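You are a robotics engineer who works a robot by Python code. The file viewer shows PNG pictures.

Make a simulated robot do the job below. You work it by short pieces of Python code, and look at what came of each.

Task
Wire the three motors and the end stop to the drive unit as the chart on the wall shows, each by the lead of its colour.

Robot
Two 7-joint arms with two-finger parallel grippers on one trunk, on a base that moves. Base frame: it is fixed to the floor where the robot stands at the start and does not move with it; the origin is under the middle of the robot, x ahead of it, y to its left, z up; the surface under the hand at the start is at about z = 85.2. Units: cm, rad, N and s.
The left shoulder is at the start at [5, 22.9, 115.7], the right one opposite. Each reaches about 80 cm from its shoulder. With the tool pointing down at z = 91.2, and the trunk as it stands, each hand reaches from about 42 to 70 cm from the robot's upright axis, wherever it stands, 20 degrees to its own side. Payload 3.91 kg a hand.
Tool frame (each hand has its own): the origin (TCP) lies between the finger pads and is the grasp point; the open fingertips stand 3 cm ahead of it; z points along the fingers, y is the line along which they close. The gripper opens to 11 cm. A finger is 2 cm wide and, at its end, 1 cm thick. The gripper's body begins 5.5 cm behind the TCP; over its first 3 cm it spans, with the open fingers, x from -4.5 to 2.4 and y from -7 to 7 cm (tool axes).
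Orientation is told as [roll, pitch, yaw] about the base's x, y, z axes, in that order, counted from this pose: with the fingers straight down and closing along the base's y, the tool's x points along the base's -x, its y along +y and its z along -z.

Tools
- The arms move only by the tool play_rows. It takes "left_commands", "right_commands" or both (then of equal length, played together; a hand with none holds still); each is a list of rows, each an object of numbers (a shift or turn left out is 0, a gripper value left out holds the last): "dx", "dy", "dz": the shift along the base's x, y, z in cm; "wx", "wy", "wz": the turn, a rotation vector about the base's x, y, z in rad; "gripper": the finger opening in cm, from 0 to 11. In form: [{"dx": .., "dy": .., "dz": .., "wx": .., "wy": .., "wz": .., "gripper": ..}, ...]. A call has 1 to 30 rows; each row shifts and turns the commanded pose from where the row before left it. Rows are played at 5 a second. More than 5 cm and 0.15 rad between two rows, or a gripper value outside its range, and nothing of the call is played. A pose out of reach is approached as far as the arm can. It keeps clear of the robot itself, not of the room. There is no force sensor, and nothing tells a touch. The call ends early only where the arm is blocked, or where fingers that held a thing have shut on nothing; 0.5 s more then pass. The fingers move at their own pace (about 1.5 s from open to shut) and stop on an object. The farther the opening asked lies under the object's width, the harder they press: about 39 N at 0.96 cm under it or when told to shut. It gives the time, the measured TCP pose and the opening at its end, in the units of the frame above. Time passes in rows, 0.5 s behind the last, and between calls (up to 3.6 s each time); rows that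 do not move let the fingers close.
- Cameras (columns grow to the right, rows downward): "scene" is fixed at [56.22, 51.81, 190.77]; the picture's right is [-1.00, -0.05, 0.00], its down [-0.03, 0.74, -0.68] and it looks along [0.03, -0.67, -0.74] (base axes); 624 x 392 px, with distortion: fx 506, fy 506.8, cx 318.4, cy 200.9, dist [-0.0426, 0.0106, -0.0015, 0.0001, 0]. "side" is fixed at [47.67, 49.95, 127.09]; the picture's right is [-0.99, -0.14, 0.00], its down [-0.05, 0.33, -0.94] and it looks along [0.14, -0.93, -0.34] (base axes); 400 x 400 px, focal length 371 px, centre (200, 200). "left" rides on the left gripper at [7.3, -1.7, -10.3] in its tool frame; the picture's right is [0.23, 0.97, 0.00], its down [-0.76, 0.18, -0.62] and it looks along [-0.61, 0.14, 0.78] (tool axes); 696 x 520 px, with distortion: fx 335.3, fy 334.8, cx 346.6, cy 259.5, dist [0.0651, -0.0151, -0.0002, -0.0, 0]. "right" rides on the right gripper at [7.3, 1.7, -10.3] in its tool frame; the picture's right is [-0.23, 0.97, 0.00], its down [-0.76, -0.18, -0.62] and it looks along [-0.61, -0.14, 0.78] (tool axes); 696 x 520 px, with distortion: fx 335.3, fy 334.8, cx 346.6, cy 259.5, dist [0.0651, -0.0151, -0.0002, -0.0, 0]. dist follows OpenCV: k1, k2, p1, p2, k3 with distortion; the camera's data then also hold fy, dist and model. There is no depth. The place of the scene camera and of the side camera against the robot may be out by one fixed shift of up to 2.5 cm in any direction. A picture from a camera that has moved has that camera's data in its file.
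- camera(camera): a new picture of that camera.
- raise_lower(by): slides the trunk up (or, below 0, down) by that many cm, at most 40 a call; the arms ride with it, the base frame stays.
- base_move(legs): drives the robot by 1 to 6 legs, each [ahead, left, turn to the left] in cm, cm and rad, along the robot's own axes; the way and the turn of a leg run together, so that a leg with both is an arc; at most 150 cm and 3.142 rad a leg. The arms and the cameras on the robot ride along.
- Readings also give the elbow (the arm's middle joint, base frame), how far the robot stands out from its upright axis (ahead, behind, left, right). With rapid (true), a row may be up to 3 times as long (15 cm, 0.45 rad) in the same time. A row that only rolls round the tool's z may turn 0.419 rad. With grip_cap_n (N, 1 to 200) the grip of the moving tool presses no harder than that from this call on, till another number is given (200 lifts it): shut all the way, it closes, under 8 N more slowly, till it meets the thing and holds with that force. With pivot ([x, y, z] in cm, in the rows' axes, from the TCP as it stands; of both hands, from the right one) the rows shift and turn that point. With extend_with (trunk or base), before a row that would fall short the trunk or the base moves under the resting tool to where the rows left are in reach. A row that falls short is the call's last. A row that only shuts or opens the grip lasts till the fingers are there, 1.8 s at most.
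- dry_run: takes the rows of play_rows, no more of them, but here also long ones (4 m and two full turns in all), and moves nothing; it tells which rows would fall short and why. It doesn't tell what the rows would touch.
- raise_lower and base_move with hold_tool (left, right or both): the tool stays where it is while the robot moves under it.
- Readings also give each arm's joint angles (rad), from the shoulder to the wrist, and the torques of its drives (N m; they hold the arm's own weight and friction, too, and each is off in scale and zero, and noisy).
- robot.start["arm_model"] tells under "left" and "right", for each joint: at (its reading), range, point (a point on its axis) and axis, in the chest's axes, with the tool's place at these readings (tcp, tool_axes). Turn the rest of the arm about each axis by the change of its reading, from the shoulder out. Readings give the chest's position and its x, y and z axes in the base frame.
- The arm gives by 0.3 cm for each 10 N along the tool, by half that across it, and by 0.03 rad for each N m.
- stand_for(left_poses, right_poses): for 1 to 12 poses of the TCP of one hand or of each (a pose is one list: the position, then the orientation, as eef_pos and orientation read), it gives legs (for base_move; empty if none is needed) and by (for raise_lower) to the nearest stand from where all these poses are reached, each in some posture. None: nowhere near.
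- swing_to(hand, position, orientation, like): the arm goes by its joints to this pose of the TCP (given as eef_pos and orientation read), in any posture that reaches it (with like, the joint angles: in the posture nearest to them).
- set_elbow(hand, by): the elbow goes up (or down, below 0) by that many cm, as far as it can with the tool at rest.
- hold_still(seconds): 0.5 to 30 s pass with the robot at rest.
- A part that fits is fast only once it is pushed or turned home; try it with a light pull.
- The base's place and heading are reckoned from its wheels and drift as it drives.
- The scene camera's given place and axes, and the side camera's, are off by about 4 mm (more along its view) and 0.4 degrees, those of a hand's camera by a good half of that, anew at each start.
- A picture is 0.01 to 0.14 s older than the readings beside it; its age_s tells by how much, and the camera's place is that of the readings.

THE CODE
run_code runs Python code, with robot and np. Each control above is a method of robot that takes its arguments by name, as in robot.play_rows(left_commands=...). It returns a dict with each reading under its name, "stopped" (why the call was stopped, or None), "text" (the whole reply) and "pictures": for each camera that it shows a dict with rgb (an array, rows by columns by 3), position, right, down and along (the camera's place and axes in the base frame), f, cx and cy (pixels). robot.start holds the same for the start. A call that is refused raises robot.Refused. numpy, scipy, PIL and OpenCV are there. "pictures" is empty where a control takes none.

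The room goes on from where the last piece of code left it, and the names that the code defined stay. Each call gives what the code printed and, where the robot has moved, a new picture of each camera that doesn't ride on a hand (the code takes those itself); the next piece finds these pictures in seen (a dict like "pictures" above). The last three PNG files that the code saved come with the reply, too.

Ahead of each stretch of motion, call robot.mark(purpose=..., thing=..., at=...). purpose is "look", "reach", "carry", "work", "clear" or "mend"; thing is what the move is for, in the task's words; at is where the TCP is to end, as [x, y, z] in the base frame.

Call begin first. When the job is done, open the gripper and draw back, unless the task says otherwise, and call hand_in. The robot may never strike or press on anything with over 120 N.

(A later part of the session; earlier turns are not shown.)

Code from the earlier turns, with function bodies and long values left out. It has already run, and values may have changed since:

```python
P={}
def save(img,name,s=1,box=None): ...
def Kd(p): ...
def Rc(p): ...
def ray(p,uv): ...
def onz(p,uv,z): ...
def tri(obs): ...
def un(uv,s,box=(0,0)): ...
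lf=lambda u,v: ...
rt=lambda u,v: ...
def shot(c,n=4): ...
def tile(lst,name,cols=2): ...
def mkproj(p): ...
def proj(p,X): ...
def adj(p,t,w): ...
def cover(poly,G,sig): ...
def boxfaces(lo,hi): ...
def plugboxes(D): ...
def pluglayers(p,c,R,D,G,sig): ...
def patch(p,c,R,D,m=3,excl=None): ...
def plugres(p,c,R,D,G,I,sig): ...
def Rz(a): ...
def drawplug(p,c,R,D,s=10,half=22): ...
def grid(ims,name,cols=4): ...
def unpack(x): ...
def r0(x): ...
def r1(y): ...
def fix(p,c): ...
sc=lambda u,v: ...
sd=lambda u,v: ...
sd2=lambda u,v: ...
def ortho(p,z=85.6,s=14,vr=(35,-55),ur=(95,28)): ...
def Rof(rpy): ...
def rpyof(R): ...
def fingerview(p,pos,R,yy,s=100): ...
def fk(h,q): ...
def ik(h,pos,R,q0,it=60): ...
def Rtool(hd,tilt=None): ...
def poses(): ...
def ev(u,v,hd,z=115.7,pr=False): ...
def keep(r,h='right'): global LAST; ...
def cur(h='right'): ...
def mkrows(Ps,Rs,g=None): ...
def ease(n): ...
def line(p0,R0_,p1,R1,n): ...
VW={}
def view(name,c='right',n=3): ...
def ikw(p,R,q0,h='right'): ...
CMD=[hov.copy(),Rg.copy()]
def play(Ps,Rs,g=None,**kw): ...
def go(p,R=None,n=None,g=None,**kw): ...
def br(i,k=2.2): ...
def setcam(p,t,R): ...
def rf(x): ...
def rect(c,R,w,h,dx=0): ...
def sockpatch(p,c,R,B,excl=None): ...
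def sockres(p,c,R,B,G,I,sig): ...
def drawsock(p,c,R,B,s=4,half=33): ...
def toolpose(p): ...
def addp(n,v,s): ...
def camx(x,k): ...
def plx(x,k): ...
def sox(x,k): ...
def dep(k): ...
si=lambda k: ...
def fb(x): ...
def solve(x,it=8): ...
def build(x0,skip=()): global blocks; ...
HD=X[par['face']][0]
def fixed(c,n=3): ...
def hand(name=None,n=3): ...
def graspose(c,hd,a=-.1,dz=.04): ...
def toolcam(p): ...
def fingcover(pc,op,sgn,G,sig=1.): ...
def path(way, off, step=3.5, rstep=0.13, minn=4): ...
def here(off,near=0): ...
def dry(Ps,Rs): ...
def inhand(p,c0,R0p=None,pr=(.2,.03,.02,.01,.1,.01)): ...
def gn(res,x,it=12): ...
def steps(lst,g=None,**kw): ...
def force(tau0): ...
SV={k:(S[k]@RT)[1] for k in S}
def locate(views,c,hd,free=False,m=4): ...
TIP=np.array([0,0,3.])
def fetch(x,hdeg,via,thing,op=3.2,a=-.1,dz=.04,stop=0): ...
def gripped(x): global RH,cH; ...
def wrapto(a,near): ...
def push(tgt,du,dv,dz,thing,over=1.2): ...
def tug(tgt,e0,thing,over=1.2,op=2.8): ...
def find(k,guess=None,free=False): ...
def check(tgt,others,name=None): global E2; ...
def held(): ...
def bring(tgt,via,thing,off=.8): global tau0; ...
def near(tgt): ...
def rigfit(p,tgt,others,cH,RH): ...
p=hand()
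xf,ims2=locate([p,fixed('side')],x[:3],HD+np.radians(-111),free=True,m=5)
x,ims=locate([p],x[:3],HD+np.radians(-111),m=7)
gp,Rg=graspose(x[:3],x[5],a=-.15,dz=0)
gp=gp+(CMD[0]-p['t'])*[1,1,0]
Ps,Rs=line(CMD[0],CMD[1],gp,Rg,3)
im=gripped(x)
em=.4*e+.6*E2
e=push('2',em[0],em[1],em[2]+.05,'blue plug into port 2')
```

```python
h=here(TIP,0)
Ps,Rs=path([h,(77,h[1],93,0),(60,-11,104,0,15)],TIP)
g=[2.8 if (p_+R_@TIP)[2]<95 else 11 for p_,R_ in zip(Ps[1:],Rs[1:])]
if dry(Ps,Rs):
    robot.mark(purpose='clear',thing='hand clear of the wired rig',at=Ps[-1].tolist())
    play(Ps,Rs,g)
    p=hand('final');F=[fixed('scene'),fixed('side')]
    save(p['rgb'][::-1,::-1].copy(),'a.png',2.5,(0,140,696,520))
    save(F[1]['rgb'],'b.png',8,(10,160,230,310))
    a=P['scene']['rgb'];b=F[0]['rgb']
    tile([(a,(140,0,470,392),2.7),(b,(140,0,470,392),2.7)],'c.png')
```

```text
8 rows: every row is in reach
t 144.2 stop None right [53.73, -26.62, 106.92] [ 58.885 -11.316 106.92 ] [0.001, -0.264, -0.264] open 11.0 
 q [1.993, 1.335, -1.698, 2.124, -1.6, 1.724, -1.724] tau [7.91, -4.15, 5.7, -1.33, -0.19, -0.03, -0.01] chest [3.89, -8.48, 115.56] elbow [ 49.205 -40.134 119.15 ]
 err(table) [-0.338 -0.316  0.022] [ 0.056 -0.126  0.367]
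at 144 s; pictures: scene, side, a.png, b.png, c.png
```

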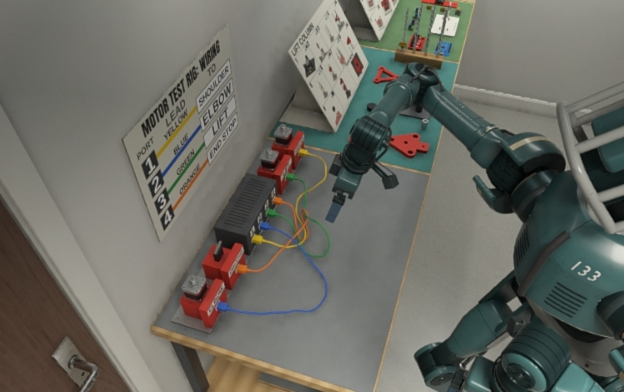

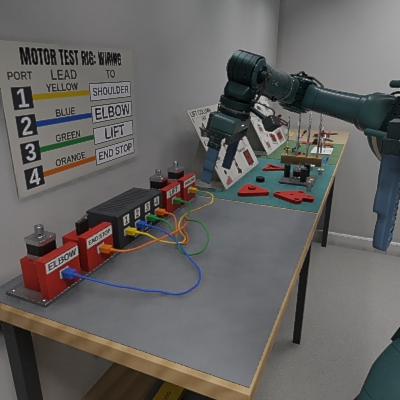

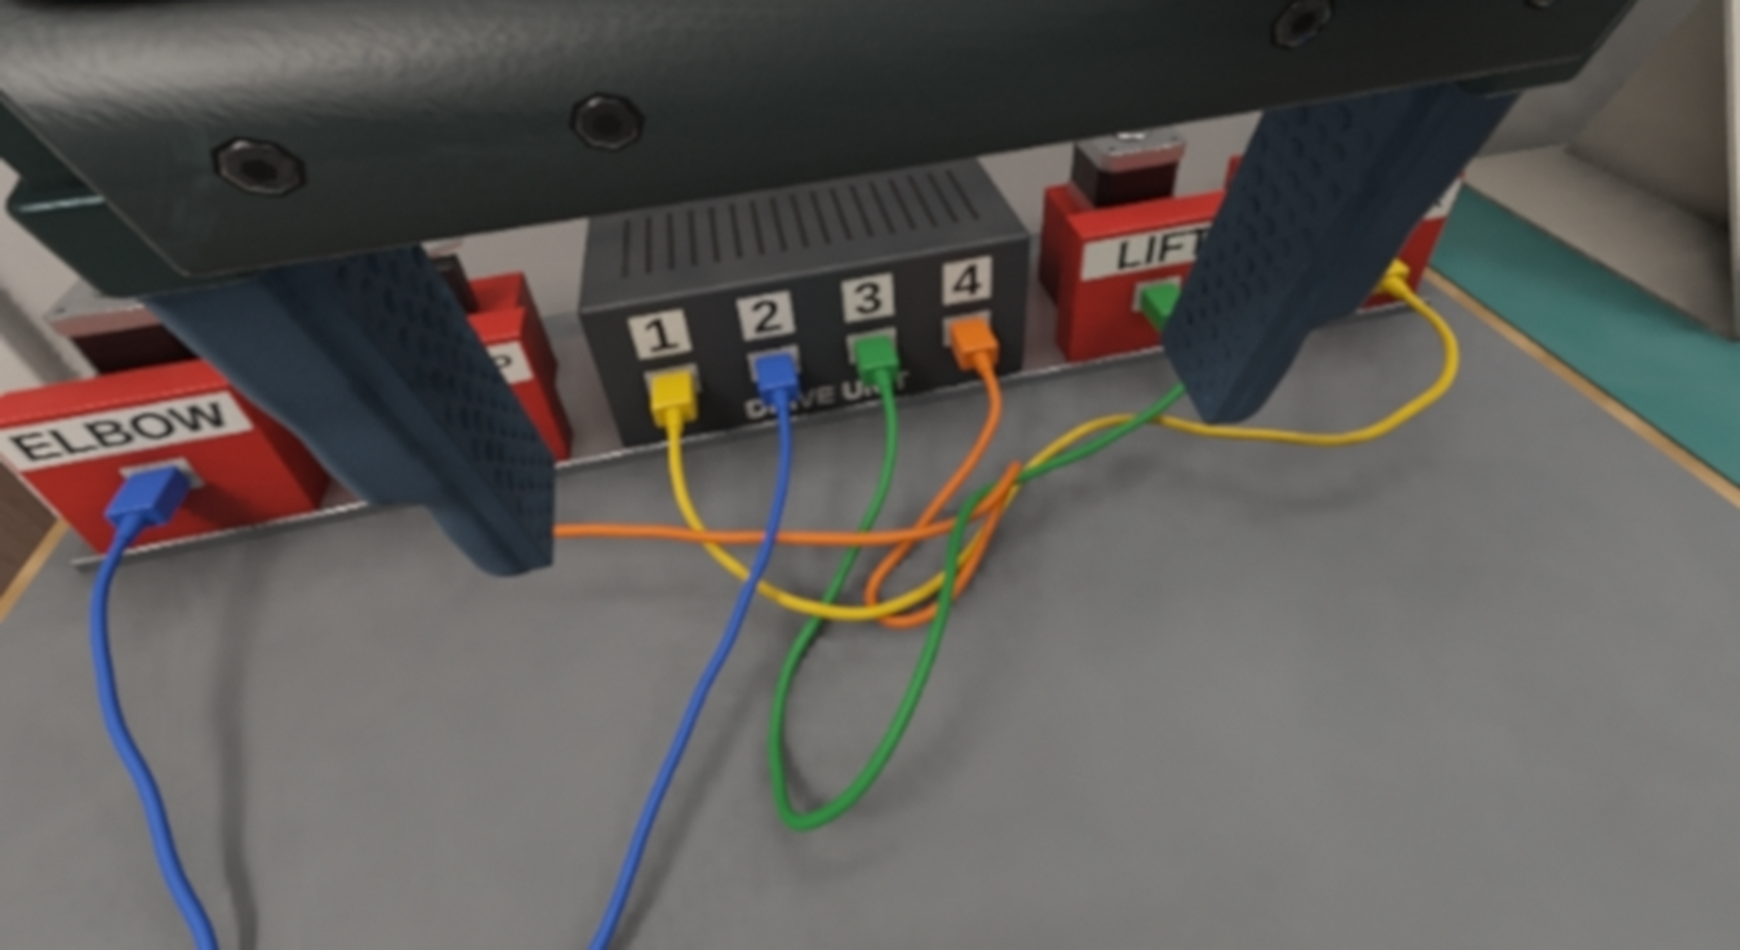

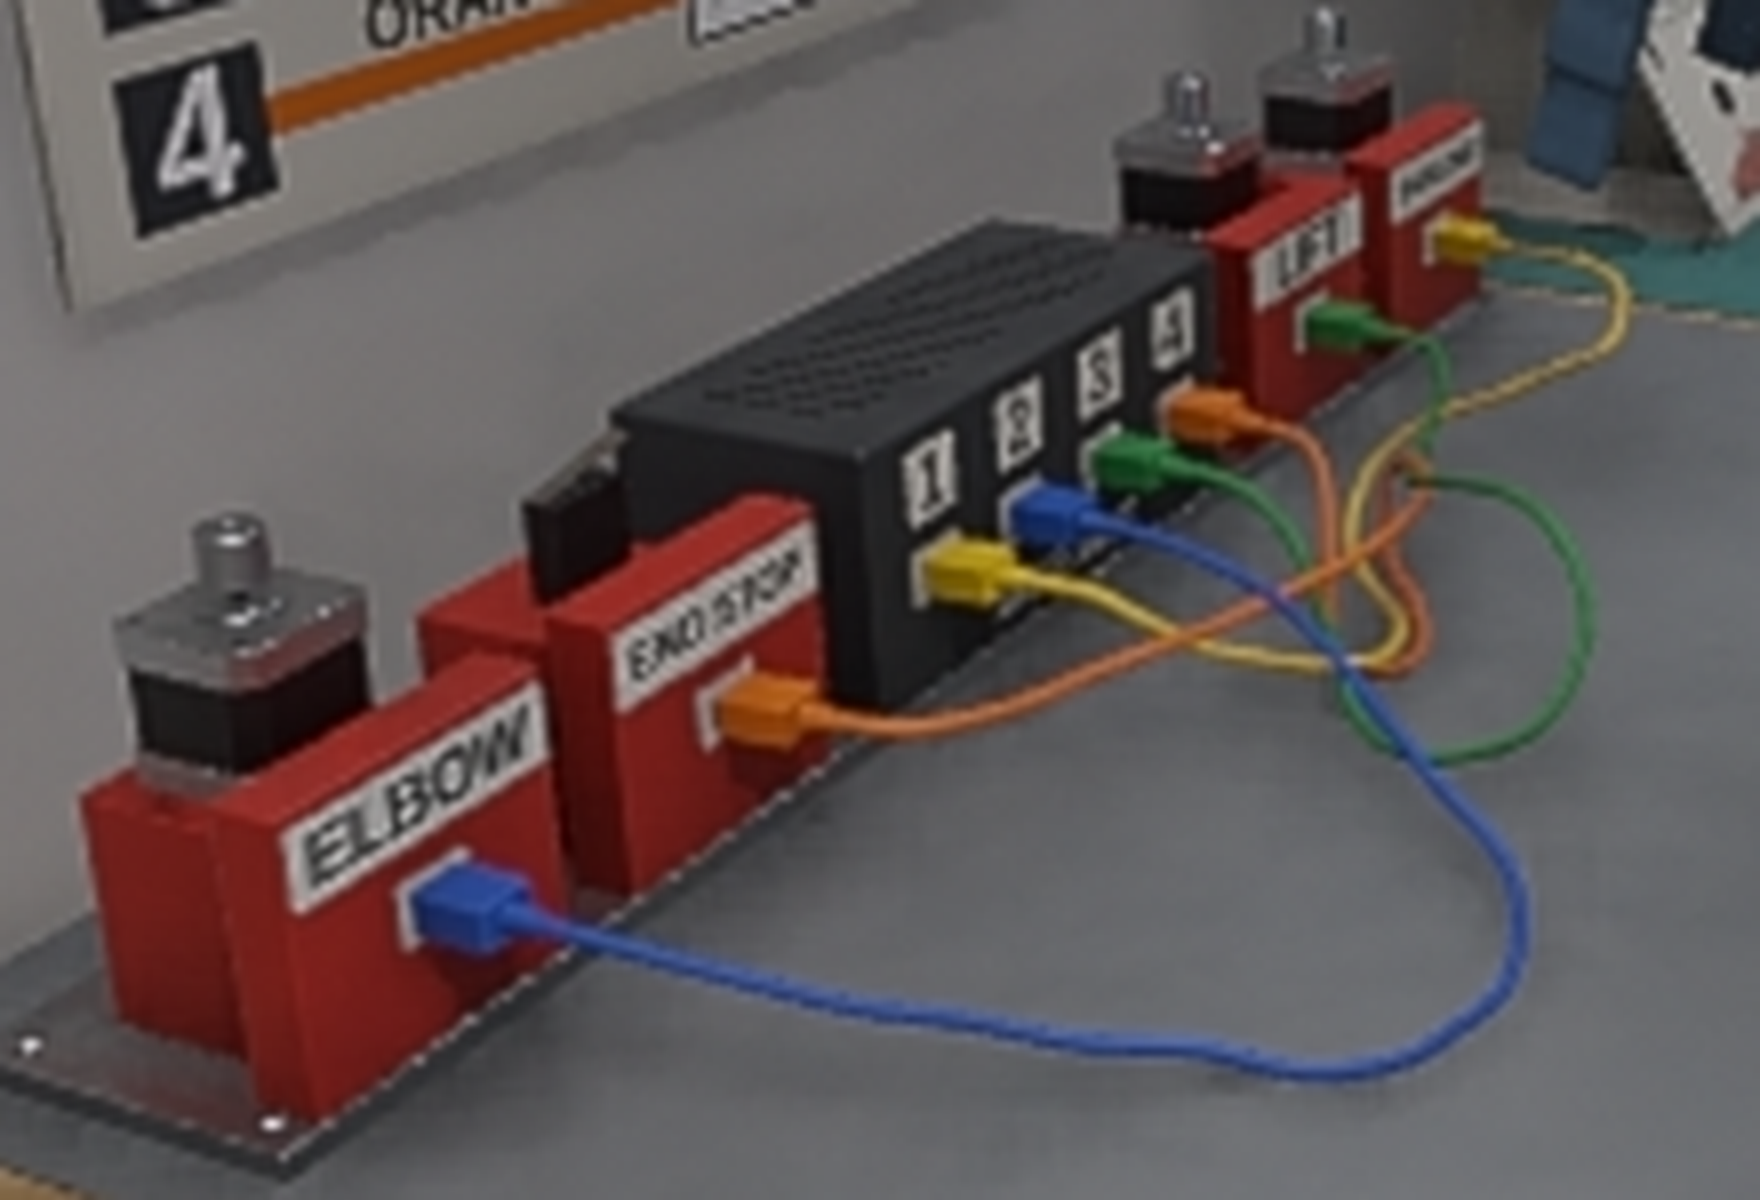

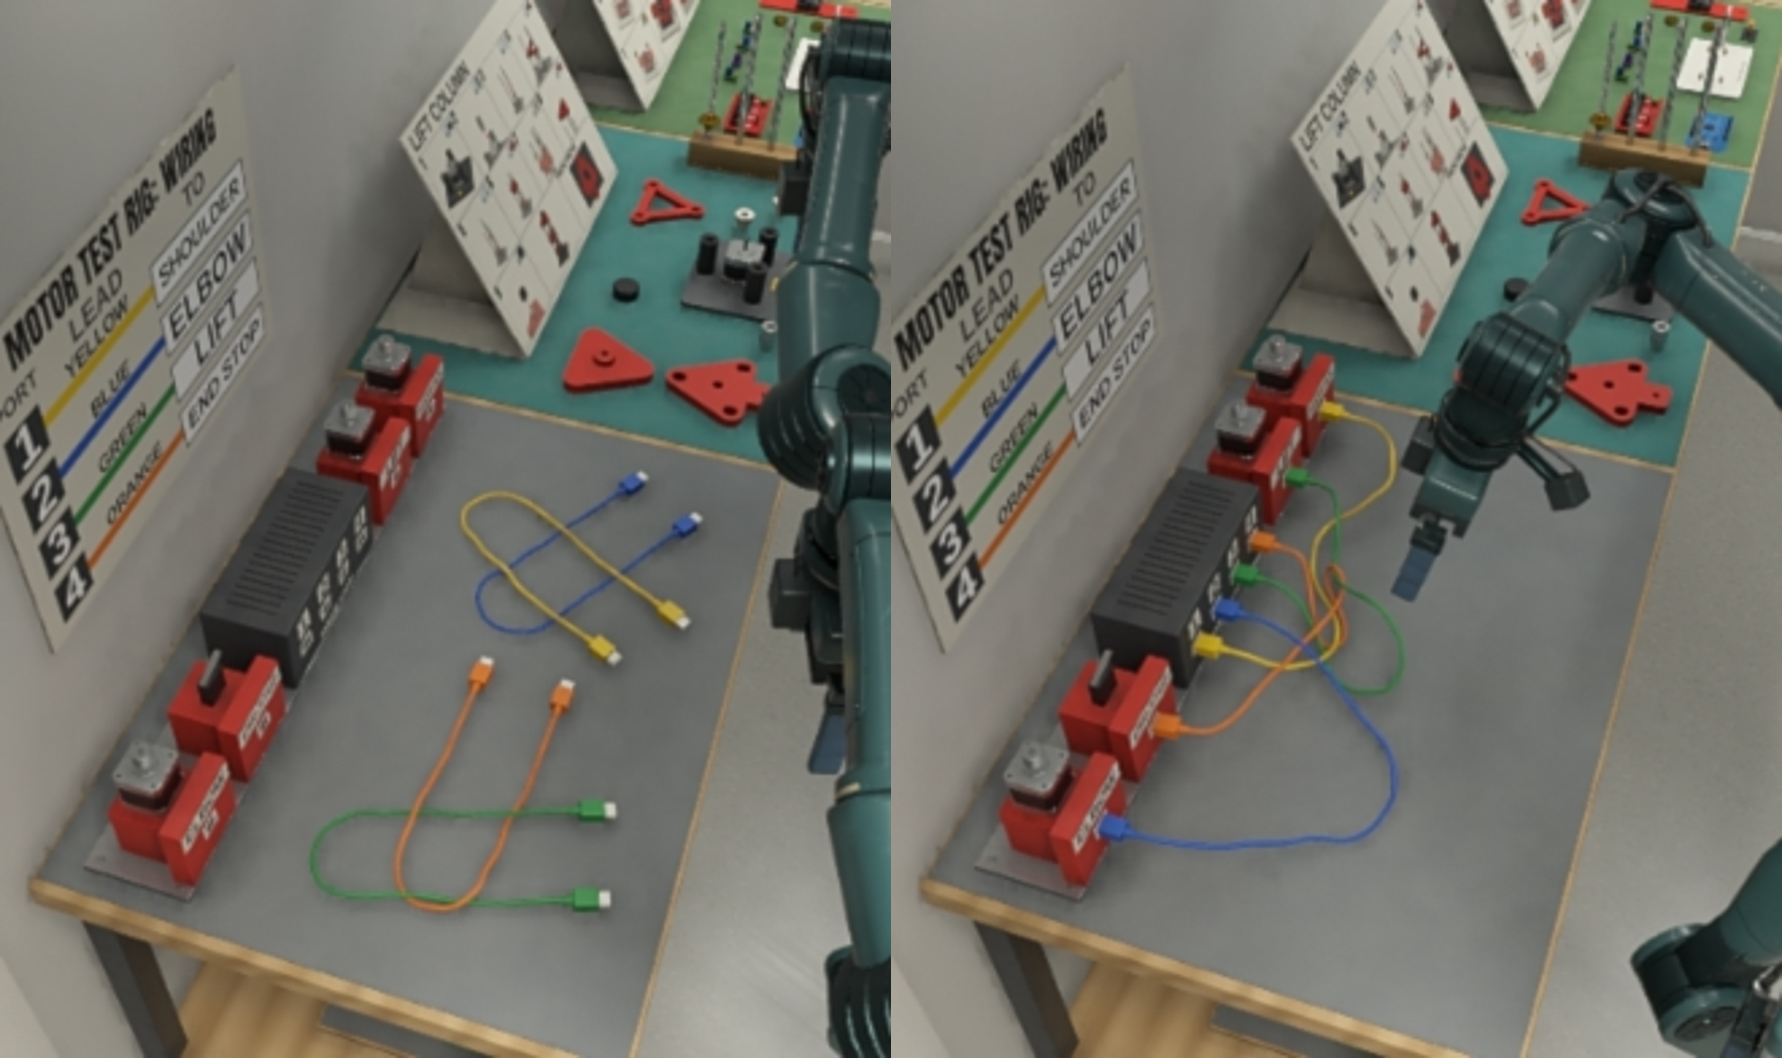

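Request:
hand_in()

```text
Handed in.
```

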